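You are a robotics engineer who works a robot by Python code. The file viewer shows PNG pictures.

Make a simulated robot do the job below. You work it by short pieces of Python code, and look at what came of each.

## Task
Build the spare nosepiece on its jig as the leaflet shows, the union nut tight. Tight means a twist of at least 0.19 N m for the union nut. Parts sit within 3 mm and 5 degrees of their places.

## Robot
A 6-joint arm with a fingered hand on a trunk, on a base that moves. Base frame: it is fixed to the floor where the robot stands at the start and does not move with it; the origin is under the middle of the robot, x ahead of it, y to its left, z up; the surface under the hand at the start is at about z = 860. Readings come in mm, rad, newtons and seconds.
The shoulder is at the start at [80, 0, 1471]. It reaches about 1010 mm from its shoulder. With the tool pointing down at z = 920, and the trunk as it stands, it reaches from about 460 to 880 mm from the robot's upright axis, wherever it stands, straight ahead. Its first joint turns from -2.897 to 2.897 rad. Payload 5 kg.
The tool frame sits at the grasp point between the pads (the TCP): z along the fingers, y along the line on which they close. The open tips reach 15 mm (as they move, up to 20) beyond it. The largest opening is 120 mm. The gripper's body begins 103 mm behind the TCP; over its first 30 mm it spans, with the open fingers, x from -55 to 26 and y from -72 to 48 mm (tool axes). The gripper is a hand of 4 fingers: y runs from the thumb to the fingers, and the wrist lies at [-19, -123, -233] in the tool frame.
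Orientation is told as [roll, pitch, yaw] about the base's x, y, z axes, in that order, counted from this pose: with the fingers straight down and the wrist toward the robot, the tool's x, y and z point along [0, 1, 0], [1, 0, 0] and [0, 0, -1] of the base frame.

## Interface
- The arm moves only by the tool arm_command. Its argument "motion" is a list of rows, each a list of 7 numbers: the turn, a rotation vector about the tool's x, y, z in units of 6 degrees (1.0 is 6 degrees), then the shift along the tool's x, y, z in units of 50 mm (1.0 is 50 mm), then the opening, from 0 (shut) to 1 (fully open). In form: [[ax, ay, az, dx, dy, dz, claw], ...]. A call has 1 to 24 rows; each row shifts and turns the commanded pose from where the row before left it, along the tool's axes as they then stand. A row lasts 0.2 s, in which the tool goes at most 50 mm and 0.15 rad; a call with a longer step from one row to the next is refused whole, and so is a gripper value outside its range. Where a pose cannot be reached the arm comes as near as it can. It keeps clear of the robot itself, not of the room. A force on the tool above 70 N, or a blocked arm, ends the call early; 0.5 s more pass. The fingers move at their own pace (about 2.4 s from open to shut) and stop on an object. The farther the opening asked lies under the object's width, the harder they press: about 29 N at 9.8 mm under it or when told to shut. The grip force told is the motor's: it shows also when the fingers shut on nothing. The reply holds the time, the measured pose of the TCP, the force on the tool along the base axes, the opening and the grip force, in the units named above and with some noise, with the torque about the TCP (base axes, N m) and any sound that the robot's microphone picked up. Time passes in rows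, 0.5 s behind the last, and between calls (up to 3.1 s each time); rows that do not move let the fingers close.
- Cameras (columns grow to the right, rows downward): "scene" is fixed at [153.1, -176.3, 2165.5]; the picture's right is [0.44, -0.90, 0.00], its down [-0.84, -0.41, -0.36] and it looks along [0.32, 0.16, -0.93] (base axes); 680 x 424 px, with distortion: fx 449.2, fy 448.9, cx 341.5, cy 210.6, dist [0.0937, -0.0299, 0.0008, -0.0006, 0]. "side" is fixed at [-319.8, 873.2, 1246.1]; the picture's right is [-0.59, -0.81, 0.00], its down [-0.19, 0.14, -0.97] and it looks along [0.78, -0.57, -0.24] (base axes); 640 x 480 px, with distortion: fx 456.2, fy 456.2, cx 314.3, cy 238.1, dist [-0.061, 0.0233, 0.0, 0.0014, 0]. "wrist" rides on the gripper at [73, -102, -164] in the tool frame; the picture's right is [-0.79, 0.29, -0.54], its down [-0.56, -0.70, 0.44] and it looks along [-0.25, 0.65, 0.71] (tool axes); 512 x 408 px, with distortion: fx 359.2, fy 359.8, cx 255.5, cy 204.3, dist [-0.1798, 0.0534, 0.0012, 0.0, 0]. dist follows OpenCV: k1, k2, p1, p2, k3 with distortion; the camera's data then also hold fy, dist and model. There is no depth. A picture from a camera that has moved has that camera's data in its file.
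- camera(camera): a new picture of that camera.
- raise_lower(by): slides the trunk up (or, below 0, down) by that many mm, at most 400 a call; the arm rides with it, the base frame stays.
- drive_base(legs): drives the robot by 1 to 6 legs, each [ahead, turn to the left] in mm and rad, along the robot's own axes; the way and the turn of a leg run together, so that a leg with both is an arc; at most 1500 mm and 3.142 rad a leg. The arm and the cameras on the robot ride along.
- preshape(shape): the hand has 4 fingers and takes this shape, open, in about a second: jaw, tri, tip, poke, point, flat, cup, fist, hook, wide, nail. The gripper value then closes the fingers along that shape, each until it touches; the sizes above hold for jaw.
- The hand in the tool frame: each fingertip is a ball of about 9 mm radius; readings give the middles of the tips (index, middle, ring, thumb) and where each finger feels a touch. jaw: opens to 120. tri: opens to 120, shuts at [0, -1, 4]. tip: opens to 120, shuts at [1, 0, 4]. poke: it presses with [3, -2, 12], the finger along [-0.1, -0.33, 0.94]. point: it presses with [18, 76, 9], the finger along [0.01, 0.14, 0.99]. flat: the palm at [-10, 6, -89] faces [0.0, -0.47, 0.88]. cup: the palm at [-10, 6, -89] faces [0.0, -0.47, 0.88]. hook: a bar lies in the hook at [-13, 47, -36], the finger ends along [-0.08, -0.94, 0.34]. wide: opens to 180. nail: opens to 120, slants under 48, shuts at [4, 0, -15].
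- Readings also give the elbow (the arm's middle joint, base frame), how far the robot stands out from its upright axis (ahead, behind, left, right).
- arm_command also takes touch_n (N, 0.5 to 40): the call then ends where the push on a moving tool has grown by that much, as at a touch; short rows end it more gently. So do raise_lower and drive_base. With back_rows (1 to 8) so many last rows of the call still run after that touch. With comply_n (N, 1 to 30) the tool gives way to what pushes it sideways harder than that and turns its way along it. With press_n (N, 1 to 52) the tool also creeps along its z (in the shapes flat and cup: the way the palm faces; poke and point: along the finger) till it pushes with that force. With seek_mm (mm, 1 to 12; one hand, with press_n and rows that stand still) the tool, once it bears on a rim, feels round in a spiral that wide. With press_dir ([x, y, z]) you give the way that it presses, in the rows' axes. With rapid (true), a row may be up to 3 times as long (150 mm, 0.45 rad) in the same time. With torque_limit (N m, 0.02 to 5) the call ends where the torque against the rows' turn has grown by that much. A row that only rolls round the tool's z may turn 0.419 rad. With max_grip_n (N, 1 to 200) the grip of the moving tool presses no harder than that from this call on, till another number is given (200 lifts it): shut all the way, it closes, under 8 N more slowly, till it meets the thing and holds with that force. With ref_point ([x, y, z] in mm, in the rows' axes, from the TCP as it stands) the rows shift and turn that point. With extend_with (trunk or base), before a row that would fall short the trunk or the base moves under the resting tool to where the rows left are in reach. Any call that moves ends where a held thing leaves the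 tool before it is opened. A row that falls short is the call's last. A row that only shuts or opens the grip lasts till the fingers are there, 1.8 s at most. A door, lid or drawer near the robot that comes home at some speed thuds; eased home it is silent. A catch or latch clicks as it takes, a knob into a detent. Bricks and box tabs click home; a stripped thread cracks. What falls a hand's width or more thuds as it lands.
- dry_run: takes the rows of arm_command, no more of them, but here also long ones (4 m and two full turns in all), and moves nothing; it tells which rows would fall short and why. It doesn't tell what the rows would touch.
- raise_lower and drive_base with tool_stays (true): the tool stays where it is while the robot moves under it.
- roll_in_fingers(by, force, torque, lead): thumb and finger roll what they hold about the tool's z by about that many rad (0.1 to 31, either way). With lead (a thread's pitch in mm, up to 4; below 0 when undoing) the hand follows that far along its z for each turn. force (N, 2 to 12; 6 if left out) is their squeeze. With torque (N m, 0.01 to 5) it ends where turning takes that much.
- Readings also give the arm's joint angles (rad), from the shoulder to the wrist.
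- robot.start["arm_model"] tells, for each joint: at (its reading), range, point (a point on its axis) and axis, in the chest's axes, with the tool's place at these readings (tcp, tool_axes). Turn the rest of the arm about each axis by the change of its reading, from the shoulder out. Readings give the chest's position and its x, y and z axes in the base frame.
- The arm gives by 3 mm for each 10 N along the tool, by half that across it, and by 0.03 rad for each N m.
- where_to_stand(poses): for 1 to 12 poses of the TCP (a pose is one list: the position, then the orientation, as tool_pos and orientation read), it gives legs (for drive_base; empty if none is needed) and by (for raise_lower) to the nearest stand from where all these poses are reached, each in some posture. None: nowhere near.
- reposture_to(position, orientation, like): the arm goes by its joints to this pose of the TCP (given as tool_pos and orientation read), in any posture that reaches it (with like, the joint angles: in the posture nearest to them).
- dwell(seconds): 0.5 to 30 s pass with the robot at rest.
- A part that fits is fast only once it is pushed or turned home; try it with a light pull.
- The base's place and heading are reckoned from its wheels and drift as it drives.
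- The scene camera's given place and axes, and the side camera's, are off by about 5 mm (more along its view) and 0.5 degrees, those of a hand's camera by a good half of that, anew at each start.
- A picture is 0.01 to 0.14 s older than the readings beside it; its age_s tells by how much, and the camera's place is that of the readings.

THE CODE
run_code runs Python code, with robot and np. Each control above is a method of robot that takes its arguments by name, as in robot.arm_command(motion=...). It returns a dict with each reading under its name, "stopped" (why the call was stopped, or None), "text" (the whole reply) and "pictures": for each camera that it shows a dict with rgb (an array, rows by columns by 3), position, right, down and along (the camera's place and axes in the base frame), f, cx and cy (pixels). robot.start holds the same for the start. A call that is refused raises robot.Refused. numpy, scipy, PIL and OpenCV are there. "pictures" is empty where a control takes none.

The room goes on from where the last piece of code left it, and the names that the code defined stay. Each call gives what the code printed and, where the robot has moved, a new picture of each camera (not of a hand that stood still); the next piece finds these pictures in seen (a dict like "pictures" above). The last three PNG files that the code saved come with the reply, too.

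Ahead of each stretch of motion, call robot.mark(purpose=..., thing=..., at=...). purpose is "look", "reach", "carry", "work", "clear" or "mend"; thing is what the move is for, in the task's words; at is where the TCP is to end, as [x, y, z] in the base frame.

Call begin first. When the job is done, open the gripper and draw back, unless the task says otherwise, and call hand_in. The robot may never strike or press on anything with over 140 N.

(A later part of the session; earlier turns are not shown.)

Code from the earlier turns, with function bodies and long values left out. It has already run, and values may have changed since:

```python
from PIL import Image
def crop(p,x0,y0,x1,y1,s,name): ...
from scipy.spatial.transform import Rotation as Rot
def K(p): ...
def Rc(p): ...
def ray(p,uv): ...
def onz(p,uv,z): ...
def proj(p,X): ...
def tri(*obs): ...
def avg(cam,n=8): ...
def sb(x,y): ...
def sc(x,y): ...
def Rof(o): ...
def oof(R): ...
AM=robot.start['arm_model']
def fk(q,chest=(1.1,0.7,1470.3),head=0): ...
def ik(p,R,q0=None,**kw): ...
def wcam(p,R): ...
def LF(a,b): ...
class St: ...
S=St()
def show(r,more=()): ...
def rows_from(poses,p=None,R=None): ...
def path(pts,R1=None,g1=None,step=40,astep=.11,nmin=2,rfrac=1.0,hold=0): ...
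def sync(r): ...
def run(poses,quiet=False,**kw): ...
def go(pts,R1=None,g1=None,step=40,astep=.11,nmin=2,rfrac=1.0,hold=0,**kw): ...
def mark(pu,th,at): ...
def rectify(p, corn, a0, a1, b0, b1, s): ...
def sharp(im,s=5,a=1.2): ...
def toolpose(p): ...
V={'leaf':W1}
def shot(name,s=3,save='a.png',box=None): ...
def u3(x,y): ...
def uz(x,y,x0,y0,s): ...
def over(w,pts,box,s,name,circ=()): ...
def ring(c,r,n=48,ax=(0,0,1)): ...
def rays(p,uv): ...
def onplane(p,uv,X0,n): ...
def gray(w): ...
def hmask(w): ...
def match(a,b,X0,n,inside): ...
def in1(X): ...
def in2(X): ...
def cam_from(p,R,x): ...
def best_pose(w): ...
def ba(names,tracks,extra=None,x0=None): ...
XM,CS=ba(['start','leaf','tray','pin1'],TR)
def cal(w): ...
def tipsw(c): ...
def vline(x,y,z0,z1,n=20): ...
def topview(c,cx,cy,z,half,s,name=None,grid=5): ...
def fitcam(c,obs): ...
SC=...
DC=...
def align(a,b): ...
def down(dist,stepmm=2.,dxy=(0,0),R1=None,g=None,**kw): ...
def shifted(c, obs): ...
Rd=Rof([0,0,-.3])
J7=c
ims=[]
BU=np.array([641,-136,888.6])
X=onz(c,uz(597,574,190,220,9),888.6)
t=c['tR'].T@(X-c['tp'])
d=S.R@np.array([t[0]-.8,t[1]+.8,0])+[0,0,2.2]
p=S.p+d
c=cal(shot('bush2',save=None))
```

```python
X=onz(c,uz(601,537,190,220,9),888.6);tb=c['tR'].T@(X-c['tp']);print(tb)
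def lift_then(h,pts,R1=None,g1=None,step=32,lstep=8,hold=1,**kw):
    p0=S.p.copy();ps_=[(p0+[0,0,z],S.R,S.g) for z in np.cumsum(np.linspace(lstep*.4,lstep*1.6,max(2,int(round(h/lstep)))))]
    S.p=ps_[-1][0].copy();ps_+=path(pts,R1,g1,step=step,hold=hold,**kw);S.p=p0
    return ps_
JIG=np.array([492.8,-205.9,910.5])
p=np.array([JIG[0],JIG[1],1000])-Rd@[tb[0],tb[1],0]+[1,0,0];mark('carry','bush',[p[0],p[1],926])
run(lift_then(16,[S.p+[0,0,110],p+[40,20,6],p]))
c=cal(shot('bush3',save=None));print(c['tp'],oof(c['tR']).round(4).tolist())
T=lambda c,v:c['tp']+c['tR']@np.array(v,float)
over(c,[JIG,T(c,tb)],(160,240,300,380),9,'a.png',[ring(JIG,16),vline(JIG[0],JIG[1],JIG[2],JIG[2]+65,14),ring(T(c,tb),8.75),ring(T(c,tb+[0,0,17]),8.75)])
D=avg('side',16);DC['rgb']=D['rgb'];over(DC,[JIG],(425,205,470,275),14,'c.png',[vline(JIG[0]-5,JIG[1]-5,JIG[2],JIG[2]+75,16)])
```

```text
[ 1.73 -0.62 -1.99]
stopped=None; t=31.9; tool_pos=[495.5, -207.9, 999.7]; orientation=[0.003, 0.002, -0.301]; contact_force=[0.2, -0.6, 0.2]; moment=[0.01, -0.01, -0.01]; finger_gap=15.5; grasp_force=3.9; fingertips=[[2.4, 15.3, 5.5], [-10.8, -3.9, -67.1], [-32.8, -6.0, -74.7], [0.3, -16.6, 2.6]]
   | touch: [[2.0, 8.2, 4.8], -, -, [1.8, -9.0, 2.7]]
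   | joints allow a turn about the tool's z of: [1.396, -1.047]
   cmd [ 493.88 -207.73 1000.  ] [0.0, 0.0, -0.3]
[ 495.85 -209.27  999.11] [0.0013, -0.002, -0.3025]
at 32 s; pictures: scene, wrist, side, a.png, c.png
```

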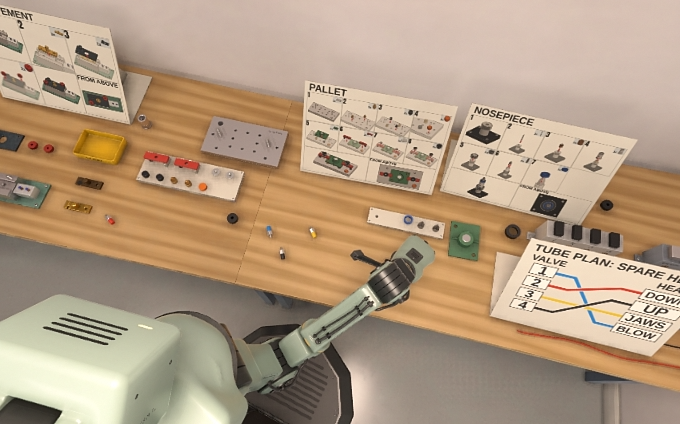

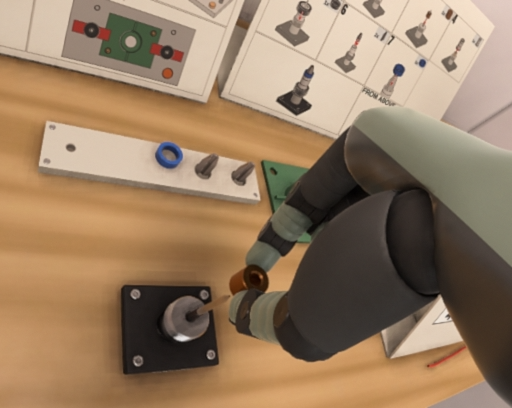

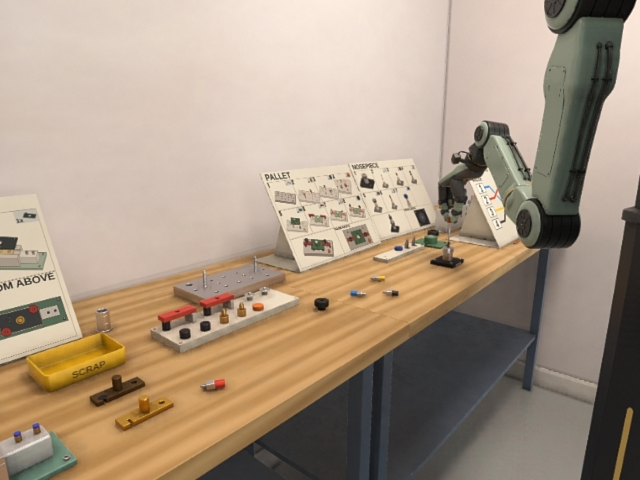

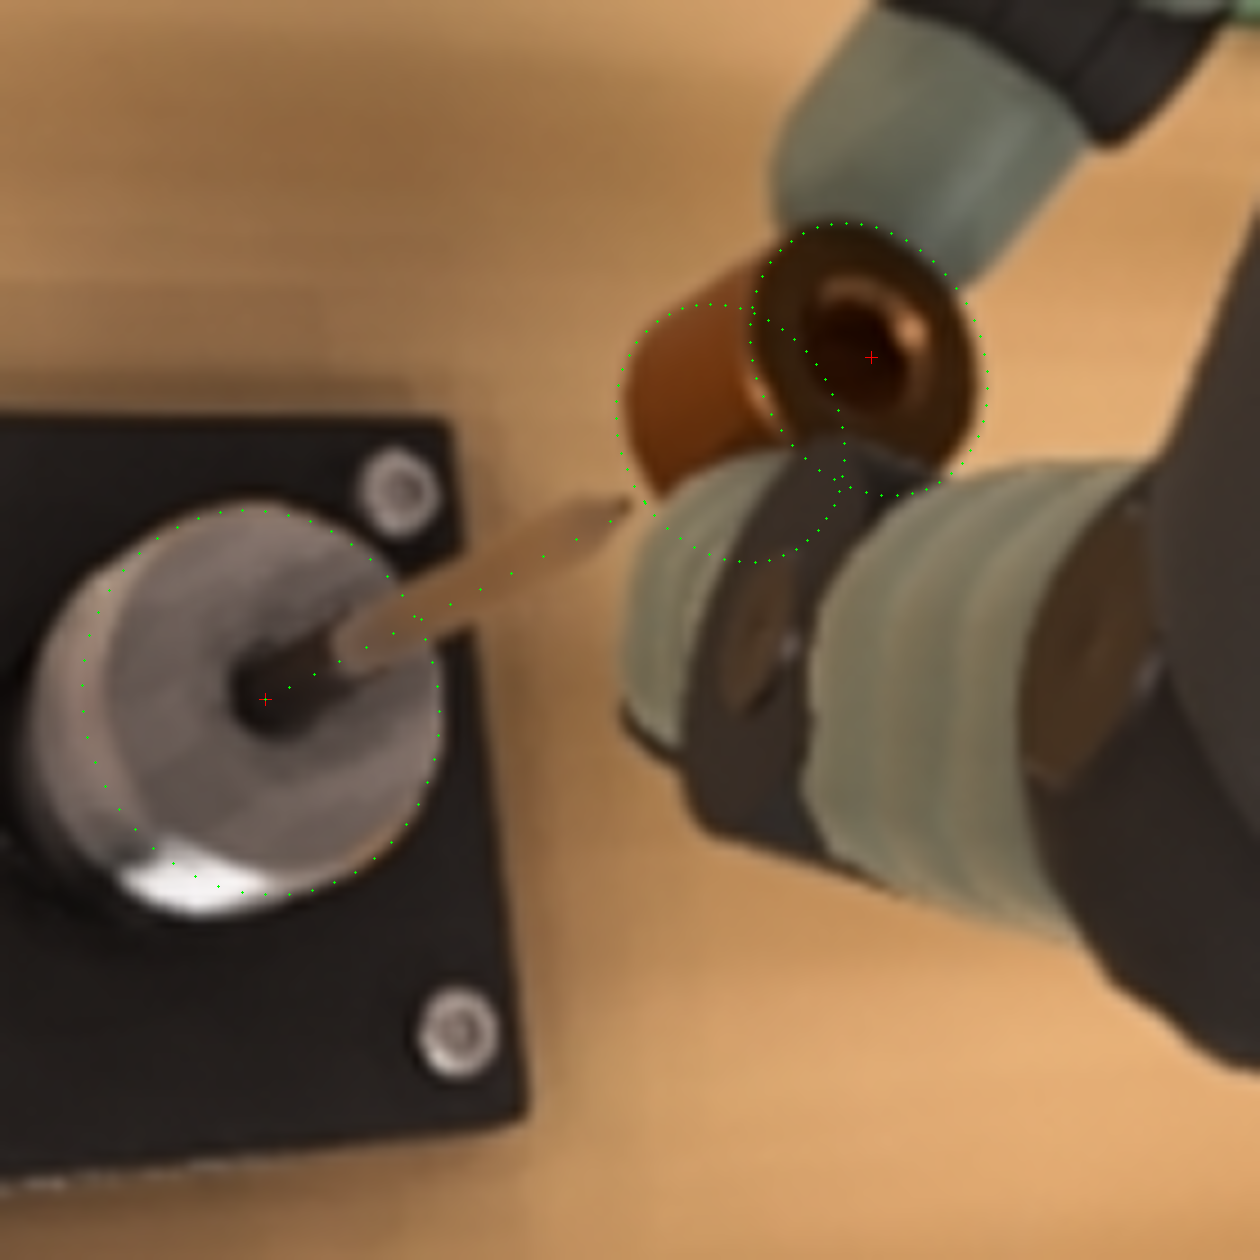

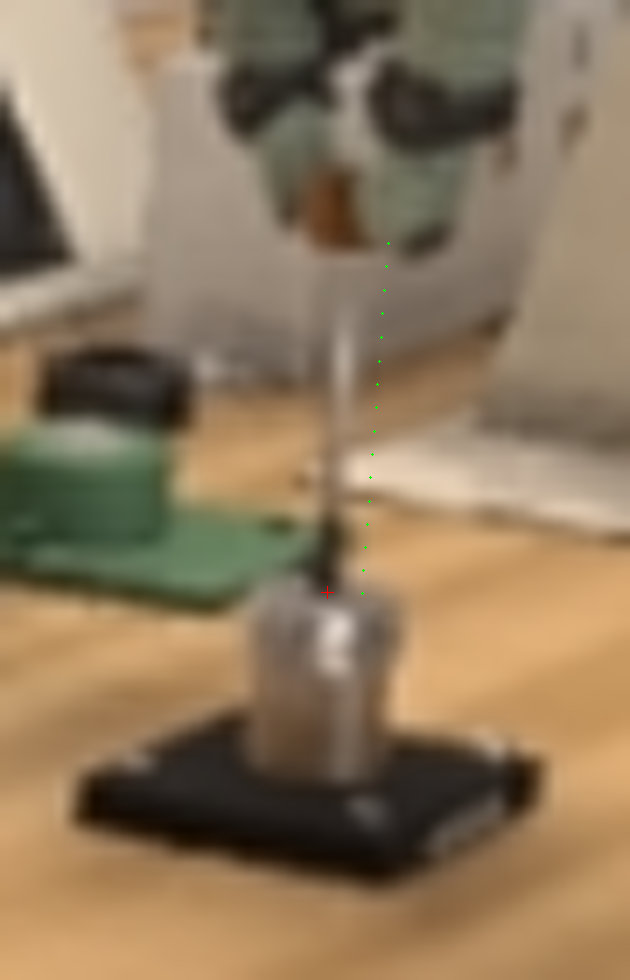

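```python
cs=shifted(c,[(JIG,uz(275,688,160,240,9))])
bc=T(cs,tb+[0.1,0.1,8]);print('bush centre',bc,'tip',onz(cs,uz(628,505,160,240,9),976))
d=(JIG-bc)[:2];print(d)
mark('carry','bush',S.p+[d[0],d[1],-73])
p=S.p+[d[0],d[1],-3];ps_=[(p,S.R,0),(p-[0,0,3],S.R,0)]+[(p-[0,0,3+z],S.R,0) for z in np.linspace(4,48,12)]
r=run(ps_+[ps_[-1]],touch_n=2.5)
c=cal(shot('bush4',save=None));print(c['tp'],oof(c['tR']).round(4).tolist())
over(c,[JIG,T(c,tb)],(160,220,320,360),8,'a.png',[ring(JIG,16),vline(JIG[0],JIG[1],JIG[2],JIG[2]+65,14),ring(T(c,tb),8.75),ring(T(c,tb+[0,0,17]),8.75)])
```

```text
shift [-0.87  0.54 -0.46] [-0.1  0.1]
bush centre [ 495.04 -206.83  992.64] tip [ 491.13 -203.57  976.  ]
[-2.24  0.93]
stopped=None; t=35.3; tool_pos=[492.8, -209.1, 944.6]; orientation=[0.003, 0.002, -0.301]; contact_force=[-0.7, 0.7, -0.6]; moment=[0.02, -0.03, 0.0]; finger_gap=15.5; grasp_force=4.0; fingertips=[[2.4, 15.3, 5.5], [-11.2, -4.5, -66.1], [-32.3, -6.9, -75.3], [0.3, -16.6, 2.6]]
   | touch: [[1.6, 8.6, 5.6], -, -, [2.2, -9.1, 2.7]]
   | joints allow a turn about the tool's z of: [1.571, -1.396]
   cmd [ 491.64 -206.8   946.  ] [0.0, 0.0, -0.3]
[ 492.16 -210.18  945.51] [0.0022, -0.0007, -0.3028]
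at 35 s; pictures: scene, wrist, side, a.png
```

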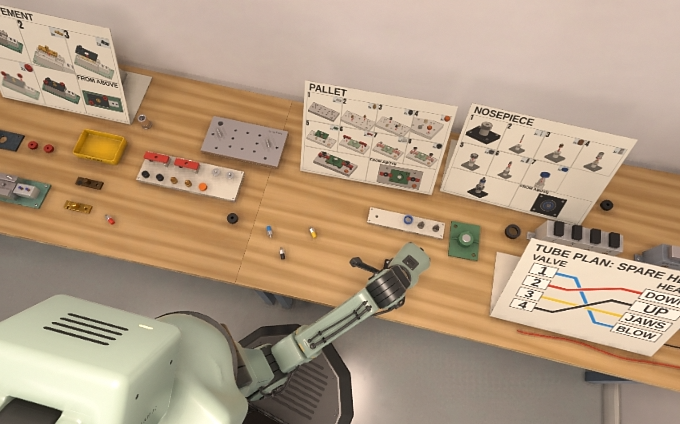

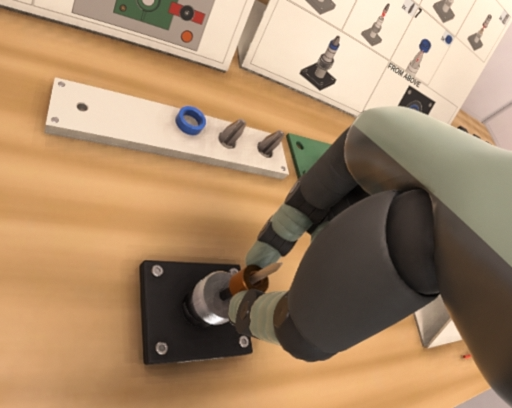

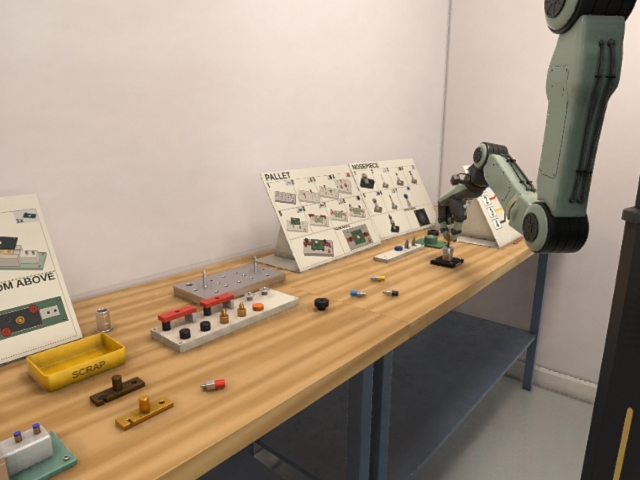

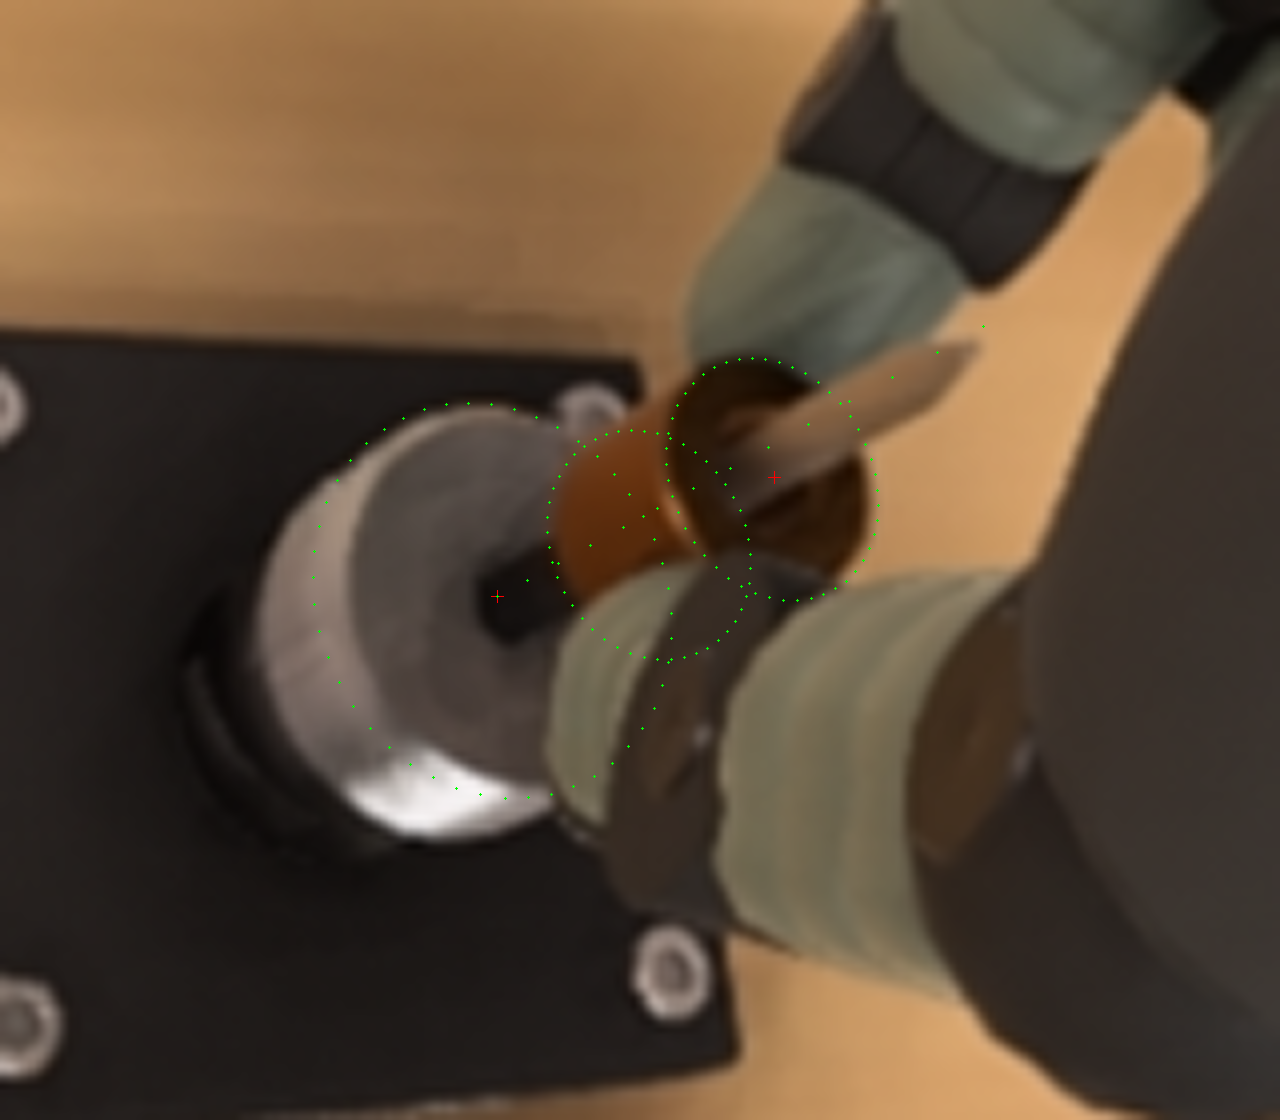

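```python
cs=shifted(c,[(JIG,uz(517,592,160,220,8))])
bc=T(cs,tb+[0.1,0.1,17]);print('bush bottom',bc,'tip',onz(cs,uz(978,347,160,220,8),976),*tri((cs,uz(978,347,160,220,8)),(shifted(cal(V['bush3']),[(JIG,uz(275,688,160,240,9))]),uz(628,505,160,240,9))))
d=(JIG-bc)[:2];print(d)
mark('carry','bush',S.p+[d[0],d[1],-19])
r=down(25,1.6,dxy=d,touch_n=2.5)
c=cal(shot('bush5',save=None));print(c['tp'],oof(c['tR']).round(4).tolist())
over(c,[JIG,T(c,tb)],(160,220,320,360),8,'a.png',[ring(JIG,16),vline(JIG[0],JIG[1],JIG[2],JIG[2]+65,14),ring(T(c,tb),8.75),ring(T(c,tb+[0,0,17]),8.75)])
D=avg('side',16);DC['rgb']=D['rgb'];over(DC,[JIG],(425,205,470,275),14,'c.png',[vline(JIG[0]-5,JIG[1]-5,JIG[2],JIG[2]+75,16)])
```

```text
shift [-0.39  1.23 -0.76] [-0.1  0. ]
shift [-0.87  0.54 -0.46] [-0.1  0.1]
bush bottom [ 491.84 -207.02  929.74] tip [ 490.22 -203.38  976.  ] [ 491.96 -205.2   973.22] [0.29, 0.29]
[0.96 1.12]
stopped=stopped in row 15: the force on the tool changed by as much as was asked; the commanded pose now lies on the row's line, as far along as the tool got; t=38.8; tool_pos=[492.7, -205.3, 925.5]; orientation=[0.003, 0.002, -0.301]; contact_force=[-0.5, -0.2, 0.3]; moment=[0.02, 0.02, -0.02]; finger_gap=14.6; grasp_force=5.1; fingertips=[[2.4, 15.3, 5.5], [-11.5, -3.5, -67.0], [-32.9, -6.0, -76.4], [0.3, -16.6, 2.6]]
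   | touch: [[2.4, 7.5, 4.5], -, -, [1.8, -10.6, 2.9]]
   | joints allow a turn about the tool's z of: [1.745, -1.396]
   | stopped in row 15: the force on the tool changed by as much as was asked; the commanded pose now lies on the row's line, as far along as the tool got
   cmd [ 492.7 -205.3  925.5] [0.003, 0.002, -0.301]
[ 492.92 -207.62  924.92] [0.002, -0.0006, -0.3029]
at 39 s; pictures: scene, wrist, side, a.png, c.png
```

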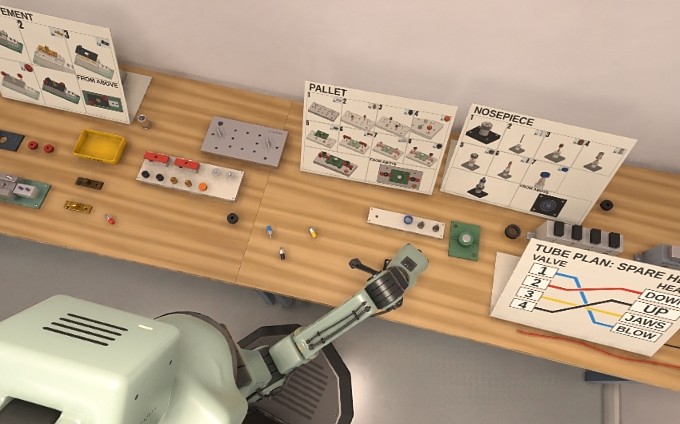

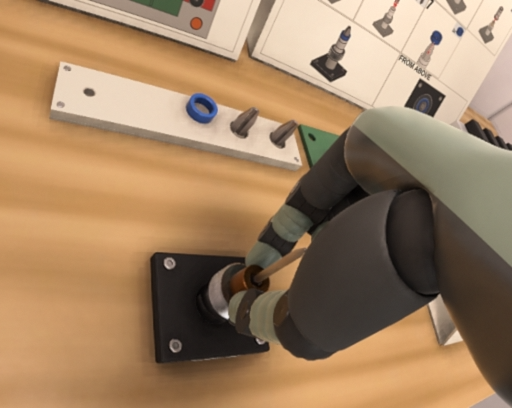

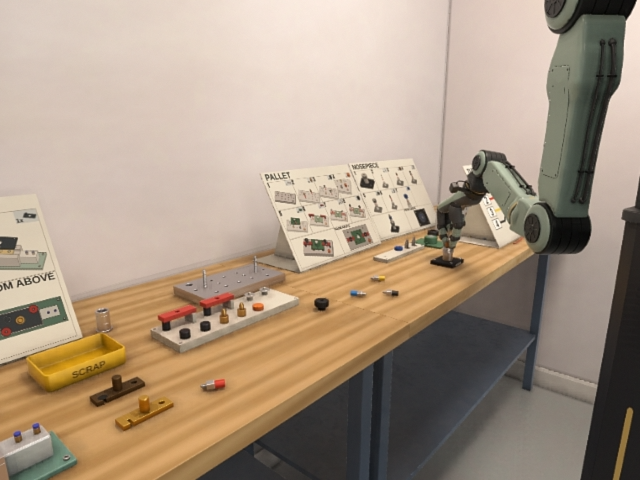

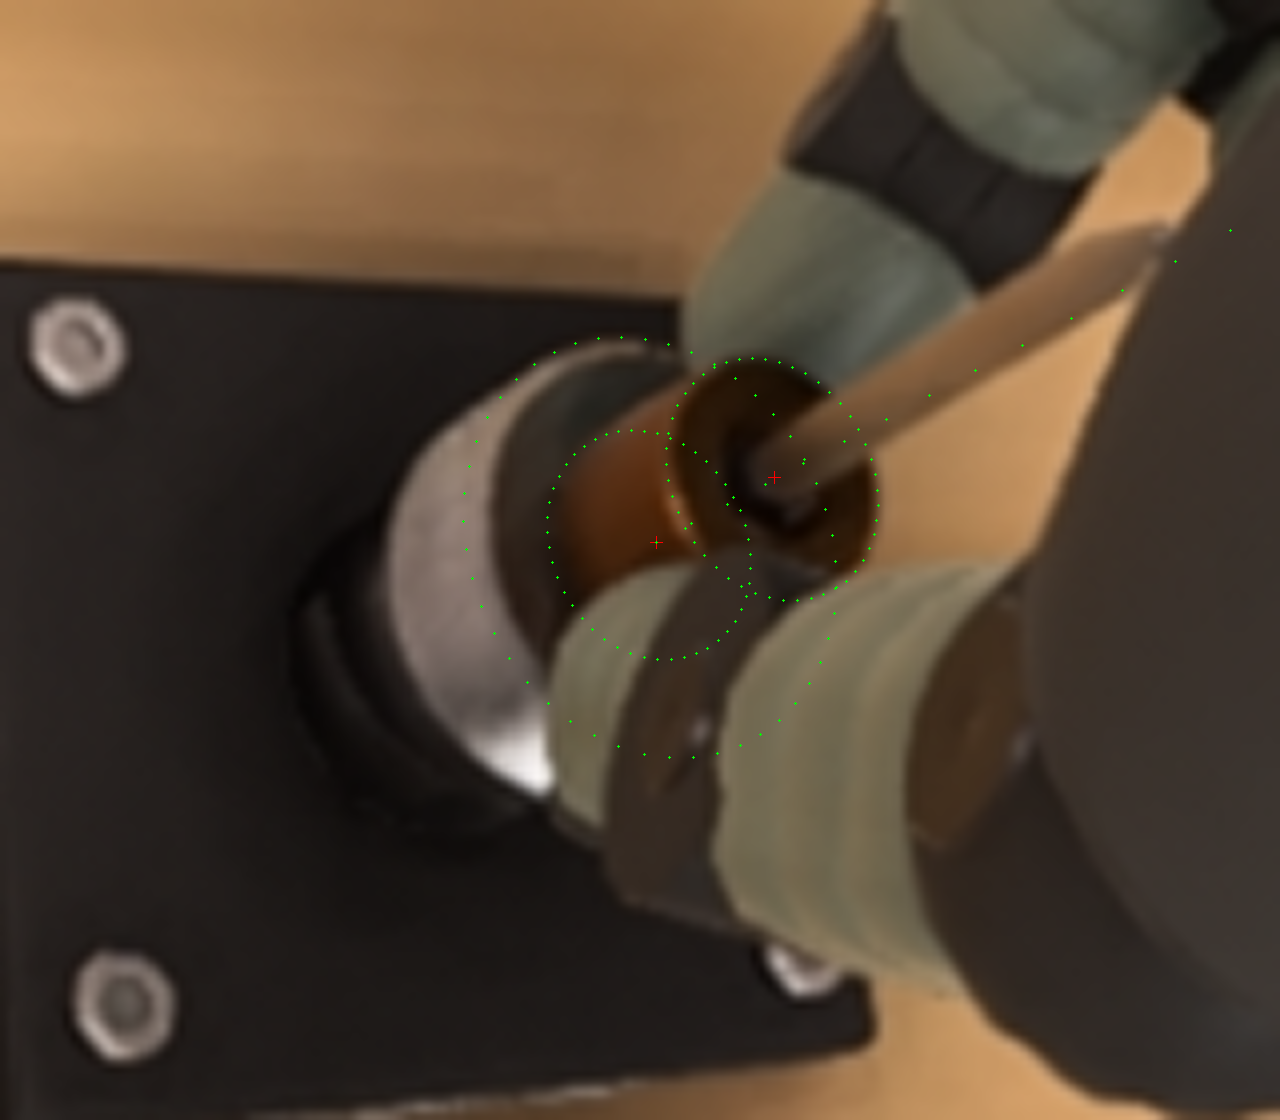

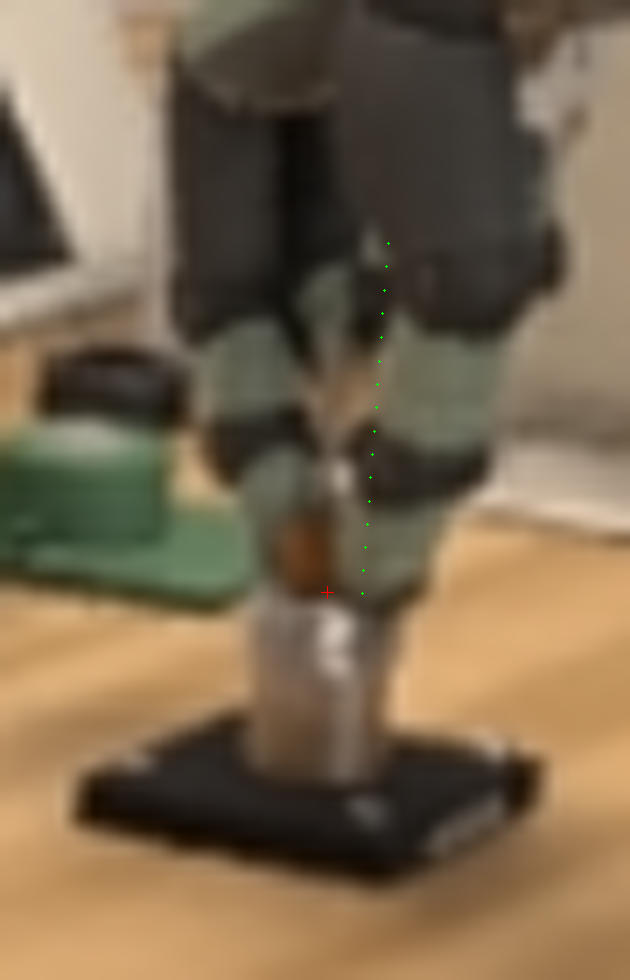

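```python
SL=np.array([594.8,723.2,901.6])
print('board corner',onz(SC,uz(652,320,0,60,5),862),'left',onz(SC,uz(8,185,0,60,5),862),'foot back',onz(SC,uz(760,87,0,60,5),862))
print('board top right',*tri((SC,(111,28)),(DC,(37,195))))
print('scrap',onz(SC,uz(635,400,0,60,5),895),'pallet',onz(SC,uz(1070,283,0,60,5),880),onz(SC,uz(1005,455,0,60,5),880))
print('base outline',[onz(SC,uv,280).round() for uv in [(258,328),(300,324),(333,340),(350,372),(353,410)]])
print('leg',onz(DC,(365,478),0),'front edge',onz(SC,(240,284),860))
r=robot.where_to_stand(poses=[[594.8,723.2,895,0,0,.8],[594.8,723.2,960,0,0,.8]]);print(r['text'])
for dz in (0,-100,-160,-220):
  for ty in (0,.3,.45,.6):
    for tx in (0,.06,.15):
      best=None
      for yaw in np.arange(0.2,1.9,.2):
        R=Rof([0,0,yaw])@Rot.from_rotvec([0,ty,0]).as_matrix()@Rot.from_rotvec([-tx,0,0]).as_matrix()
        w=np.array([594.8,723.2,895])+R@[-19,-123,-233];dist=np.linalg.norm(w-[81,0.5,1470+dz])
        if best is None or dist<best[0]: best=(round(dist),round(yaw,1))
      print(dz,ty,tx,best,end=' | ')
    print()
q=np.array(AM['at']);q[3]=.21;P_=fk(q)[2];print(np.linalg.norm(P_[5]-P_[1]))
```

```text
board corner [573.6  771.82 862.  ] left [ 476.17 1184.62  862.  ] foot back [756.4 811.4 862. ]
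board top right [ 722.68  799.34 1121.51] [1.06, 1.06]
scrap [510.59 724.09 895.  ] pallet [709.69 539.01 880.  ] [583.27 510.08 880.  ]
base outline [array([198., 197., 280.]), array([284.,  51., 280.]), array([286., -97., 280.]), array([ 209., -209.,  280.]), array([  94., -276.,  280.])]
leg [ 702.44 -106.11    0.  ] front edge [269.19 188.88 860.  ]
legs: [[0.0, -1.571], [-300.0, 0.0], [0.0, 1.571]]
by: -100.0
0 0 0 (835, np.float64(0.8)) | 0 0 0.06 (826, np.float64(0.8)) | 0 0 0.15 (815, np.float64(0.8)) | 
0 0.3 0 (819, np.float64(0.4)) | 0 0.3 0.06 (813, np.float64(0.4)) | 0 0.3 0.15 (806, np.float64(0.4)) | 
0 0.45 0 (808, np.float64(0.2)) | 0 0.45 0.06 (804, np.float64(0.2)) | 0 0.45 0.15 (799, np.float64(0.4)) | 
0 0.6 0 (800, np.float64(0.2)) | 0 0.6 0.06 (797, np.float64(0.2)) | 0 0.6 0.15 (794, np.float64(0.2)) | 
-100 0 0 (800, np.float64(0.8)) | -100 0 0.06 (789, np.float64(0.8)) | -100 0 0.15 (775, np.float64(0.8)) | 
-100 0.3 0 (780, np.float64(0.4)) | -100 0.3 0.06 (773, np.float64(0.4)) | -100 0.3 0.15 (764, np.float64(0.4)) | 
-100 0.45 0 (766, np.float64(0.2)) | -100 0.45 0.06 (762, np.float64(0.2)) | -100 0.45 0.15 (755, np.float64(0.4)) | 
-100 0.6 0 (756, np.float64(0.2)) | -100 0.6 0.06 (752, np.float64(0.2)) | -100 0.6 0.15 (748, np.float64(0.2)) | 
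-160 0 0 (784, np.float64(0.8)) | -160 0 0.06 (772, np.float64(0.8)) | -160 0 0.15 (757, np.float64(0.8)) | 
-160 0.3 0 (763, np.float64(0.4)) | -160 0.3 0.06 (754, np.float64(0.4)) | -160 0.3 0.15 (744, np.float64(0.4)) | 
-160 0.45 0 (747, np.float64(0.2)) | -160 0.45 0.06 (742, np.float64(0.2)) | -160 0.45 0.15 (734, np.float64(0.4)) | 
-160 0.6 0 (735, np.float64(0.2)) | -160 0.6 0.06 (730, np.float64(0.2)) | -160 0.6 0.15 (725, np.float64(0.2)) | 
-220 0 0 (772, np.float64(0.8)) | -220 0 0.06 (760, np.float64(0.8)) | -220 0 0.15 (743, np.float64(0.8)) | 
-220 0.3 0 (749, np.float64(0.4)) | -220 0.3 0.06 (740, np.float64(0.4)) | -220 0.3 0.15 (729, np.float64(0.4)) | 
-220 0.45 0 (732, np.float64(0.2)) | -220 0.45 0.06 (726, np.float64(0.2)) | -220 0.45 0.15 (717, np.float64(0.4)) | 
-220 0.6 0 (718, np.float64(0.2)) | -220 0.6 0.06 (712, np.float64(0.2)) | -220 0.6 0.15 (706, np.float64(0.2)) | 
750.955082057446
at 39 s; pictures: scene, wrist, side
```

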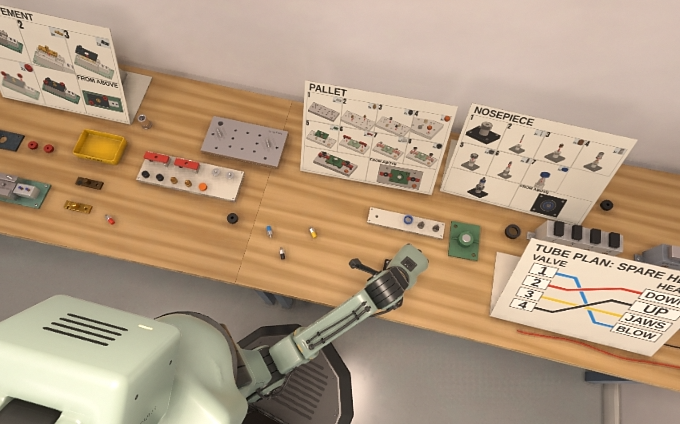

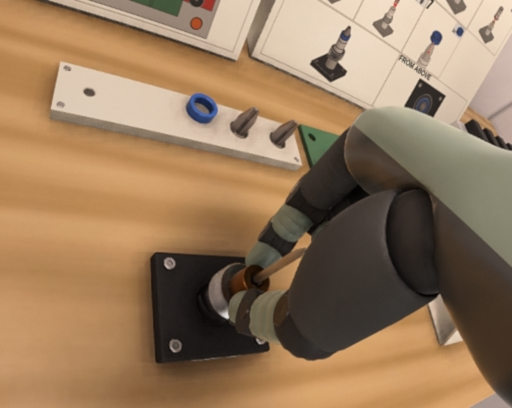

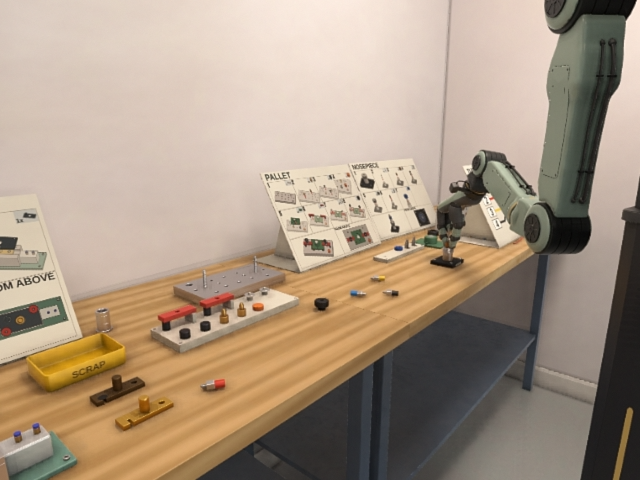

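```python
def Rt(yaw,ty=0,tx=0): return Rof([0,0,yaw])@Rot.from_rotvec([-tx,0,0]).as_matrix()@Rot.from_rotvec([0,ty,0]).as_matrix()
def chk(p,R,dz=0,q0=None):
    ch=(1.1,0.7,1470.3+dz);best=None
    for q0_ in ([q0] if q0 is not None else [AM['at'],[.5,.1,0,1.8,0,-1.4,0],[-.9,.7,0,.6,0,-.7,0]]):
        q,e=ik(np.array(p,float),R,q0_,chest=ch)
        if best is None or e<best[1]-1e-4: best=(q,e)
    q,e=best;pts=fk(q,ch)[2];return f"q={q} e={e:.3f} elbow={pts[3].round()} wrist={pts[5].round()}"
for ty in (.45,.55):
  for dz in (-190,-220):
    print('sleeve',ty,dz,chk((594.8,723.2,893),Rt(.22,ty,.06),dz))
for dz in (-110,0):
  for yaw in (-1.2,-.8,-.4,0,.3):
    print('jig',dz,yaw,chk((493,-206,945),Rt(yaw,.5,.06),dz))
for yaw in (-.3,-.6,-.9,-1.2):
    print('nut',yaw,chk((762.5,-466,876),Rt(yaw,0,.04),-110))
```

```text
sleeve 0.45 -190 q=[-0.96  1.01  0.    0.65 -0.23 -0.86  0.95] e=0.000 elbow=[ 292.  299. 1096.] wrist=[ 489.  578. 1087.]
sleeve 0.45 -220 q=[-0.96  1.01  0.    0.73 -0.22 -0.95  0.93] e=0.000 elbow=[ 292.  299. 1067.] wrist=[ 489.  578. 1087.]
sleeve 0.55 -190 q=[-0.93  0.94  0.    0.74 -0.14 -0.82  0.94] e=0.000 elbow=[ 291.  284. 1073.] wrist=[ 494.  559. 1074.]
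sleeve 0.55 -220 q=[-0.93  0.95  0.    0.82 -0.13 -0.91  0.92] e=0.000 elbow=[ 291.  285. 1045.] wrist=[ 494.  559. 1074.]
jig -110 -1.2 q=[ 0.48 -0.13  0.    2.37 -0.14 -1.4   0.84] e=0.000 elbow=[ 67.   8. 952.] wrist=[ 324. -127. 1132.]
jig -110 -0.8 q=[ 0.72 -0.07  0.    2.31  0.34 -1.46  0.34] e=0.000 elbow=[ 89.  -7. 952.] wrist=[ 307. -199. 1132.]
jig -110 -0.4 q=[ 0.85  0.07  0.    2.15  0.68 -1.65 -0.04] e=0.000 elbow=[126. -51. 957.] wrist=[ 319. -272. 1132.]
jig -110 0 q=[ 0.88  0.24  0.    1.93  0.88 -1.85 -0.32] e=0.000 elbow=[ 165. -101.  974.] wrist=[ 359. -335. 1132.]
jig -110 0.3 q=[ 0.85  0.35  0.    1.75  0.96 -2.   -0.52] e=0.000 elbow=[ 198. -133.  992.] wrist=[ 403. -369. 1132.]
jig 0 -1.2 q=[ 0.48 -0.24  0.    2.12 -0.15 -1.05  0.89] e=0.000 elbow=[  27.   29. 1066.] wrist=[ 324. -127. 1132.]
jig 0 -0.8 q=[ 0.72 -0.18  0.    2.07  0.38 -1.13  0.21] e=0.000 elbow=[  56.   23. 1063.] wrist=[ 307. -199. 1132.]
jig 0 -0.4 q=[ 0.85 -0.03  0.    1.92  0.69 -1.39 -0.25] e=0.000 elbow=[  99.  -20. 1062.] wrist=[ 319. -272. 1132.]
jig 0 0 q=[ 0.88  0.15  0.    1.71  0.84 -1.65 -0.56] e=0.000 elbow=[ 144.  -75. 1073.] wrist=[ 359. -335. 1132.]
jig 0 0.3 q=[ 0.85  0.28  0.    1.53  0.87 -1.82 -0.77] e=0.000 elbow=[ 180. -113. 1090.] wrist=[ 403. -369. 1132.]
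nut -0.3 q=[ 0.68  1.13  0.    0.21  0.37 -0.72 -0.58] e=0.007 elbow=[ 379. -241. 1221.] wrist=[ 629. -444. 1104.]
nut -0.6 q=[ 0.63  0.96  0.    0.55  0.02 -0.83 -0.04] e=0.000 elbow=[ 370. -209. 1160.] wrist=[ 642. -407. 1104.]
nut -0.9 q=[ 0.57  0.97  0.    0.55 -0.27 -0.88  0.43] e=0.000 elbow=[ 381. -192. 1161.] wrist=[ 665. -375. 1104.]
nut -1.2 q=[ 0.52  1.13  0.    0.21 -0.56 -0.85  0.95] e=0.008 elbow=[ 415. -190. 1221.] wrist=[ 694. -349. 1104.]
at 39 s; pictures: none, as the robot has not moved
```

```python
Rs_=Rt(.22,.52,.05)
grip=np.array([594.8,723.2,894.])
hov=grip-Rs_@[8,0,58]
p0=S.p.copy()
mark('clear','bush',p0+[0,0,75])
run([(p0,S.R,36/120)],quiet=True)
ps_=[(p0+[0,0,z],S.R,36/120) for z in (6,20,42,70)]
S.p=ps_[-1][0].copy();ps2=path([p0+[10,20,120],[545,300,1120],hov+[0,0,200]],Rs_,44/120,step=48);S.p=p0
print(len(ps_),len(ps2))
r=run(ps_,quiet=True);print(r['stopped'],r['tool_pos'])
print(robot.dry_run(motion=rows_from(ps2[:24]))['text'])
```

```text
4 25
None [491.8, -204.7, 992.2]
every row is in reach
fingertips at the last pose, as now bent (base frame): [[627.0, 691.0, 1138.0], [604.0, 644.0, 1183.0], [604.0, 619.0, 1181.0], [574.0, 678.0, 1135.0]]
at 42 s; pictures: scene, wrist, side
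```

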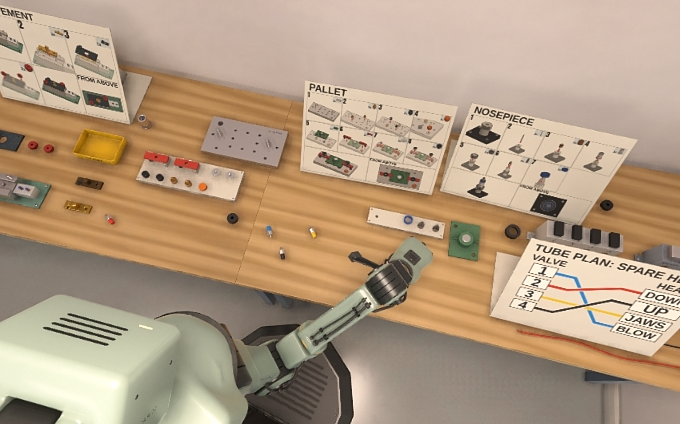

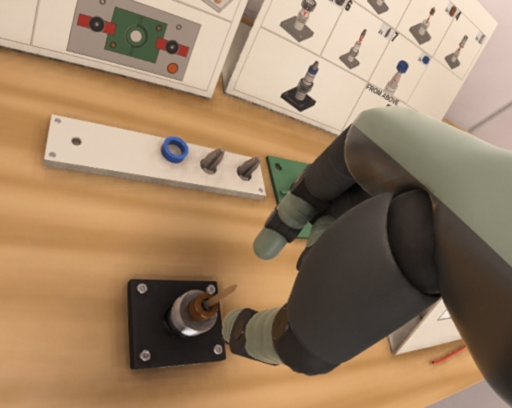

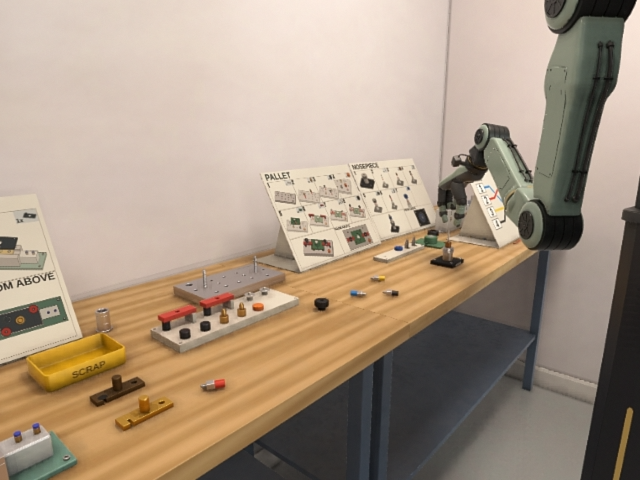

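```python
shot('bush6',save=None)
ps2=path([S.p+[8,25,55],[545,300,1115],hov+[0,0,200]],Rs_,44/120,step=51.5)
rw=np.array(rows_from(ps2));print(len(ps2),np.linalg.norm(rw[:,3:6],axis=1).max())
if len(ps2)>24 or np.linalg.norm(rw[:,3:6],axis=1).max()>1:
    ps2=path([S.p+[8,25,55],[545,300,1115],hov+[0,0,200]],Rs_,44/120,step=48)
mark('reach','sleeve',hov)
r=run(ps2)
if not r['stopped']:
    r=robot.raise_lower(by=-200);show(r,['chest position']);S.r=r;S.p=S.p+[0,0,-200]
    c=cal(shot('sl1'));print(c['tp'],oof(c['tR']).round(4).tolist(),hov)
    over(c,[SL],(150,230,310,380),8,'b.png',[ring(SL,12),ring(SL-[0,0,41],14)])
```

```text
23 0.995431382545237
stopped=None; t=47.2; tool_pos=[602.2, 685.7, 1141.1]; orientation=[0.517, -0.047, 0.218]; contact_force=[-0.6, 0.0, 0.4]; moment=[0.02, -0.01, 0.0]; finger_gap=41.4; grasp_force=0.1; fingertips=[[0.4, 30.8, 4.9], [-11.4, -4.2, -55.7], [-33.3, -9.4, -65.4], [-0.1, -32.6, 4.0]]
   | joints allow a turn about the tool's z of: [0.698, -1.222]
   cmd [ 600.34  687.79 1140.3 ] [0.52, -0.05, 0.22]
stopped=None; t=50.1; tool_pos=[602.2, 686.0, 942.8]; orientation=[0.517, -0.047, 0.218]; contact_force=[0.3, 0.3, -0.1]; moment=[0.0, 0.02, 0.02]; finger_gap=41.4; grasp_force=0.0; fingertips=[[0.4, 30.8, 4.9], [-11.4, -4.2, -55.7], [-33.3, -9.4, -65.4], [-0.1, -32.6, 4.0]]; chest position=[-0.2, -0.1, 1271.1]
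[602.69 684.6  942.28] [0.5175, -0.0499, 0.2164] [600.34 687.79 940.3 ]
at 50 s; pictures: scene, wrist, side, a.png, b.png
```

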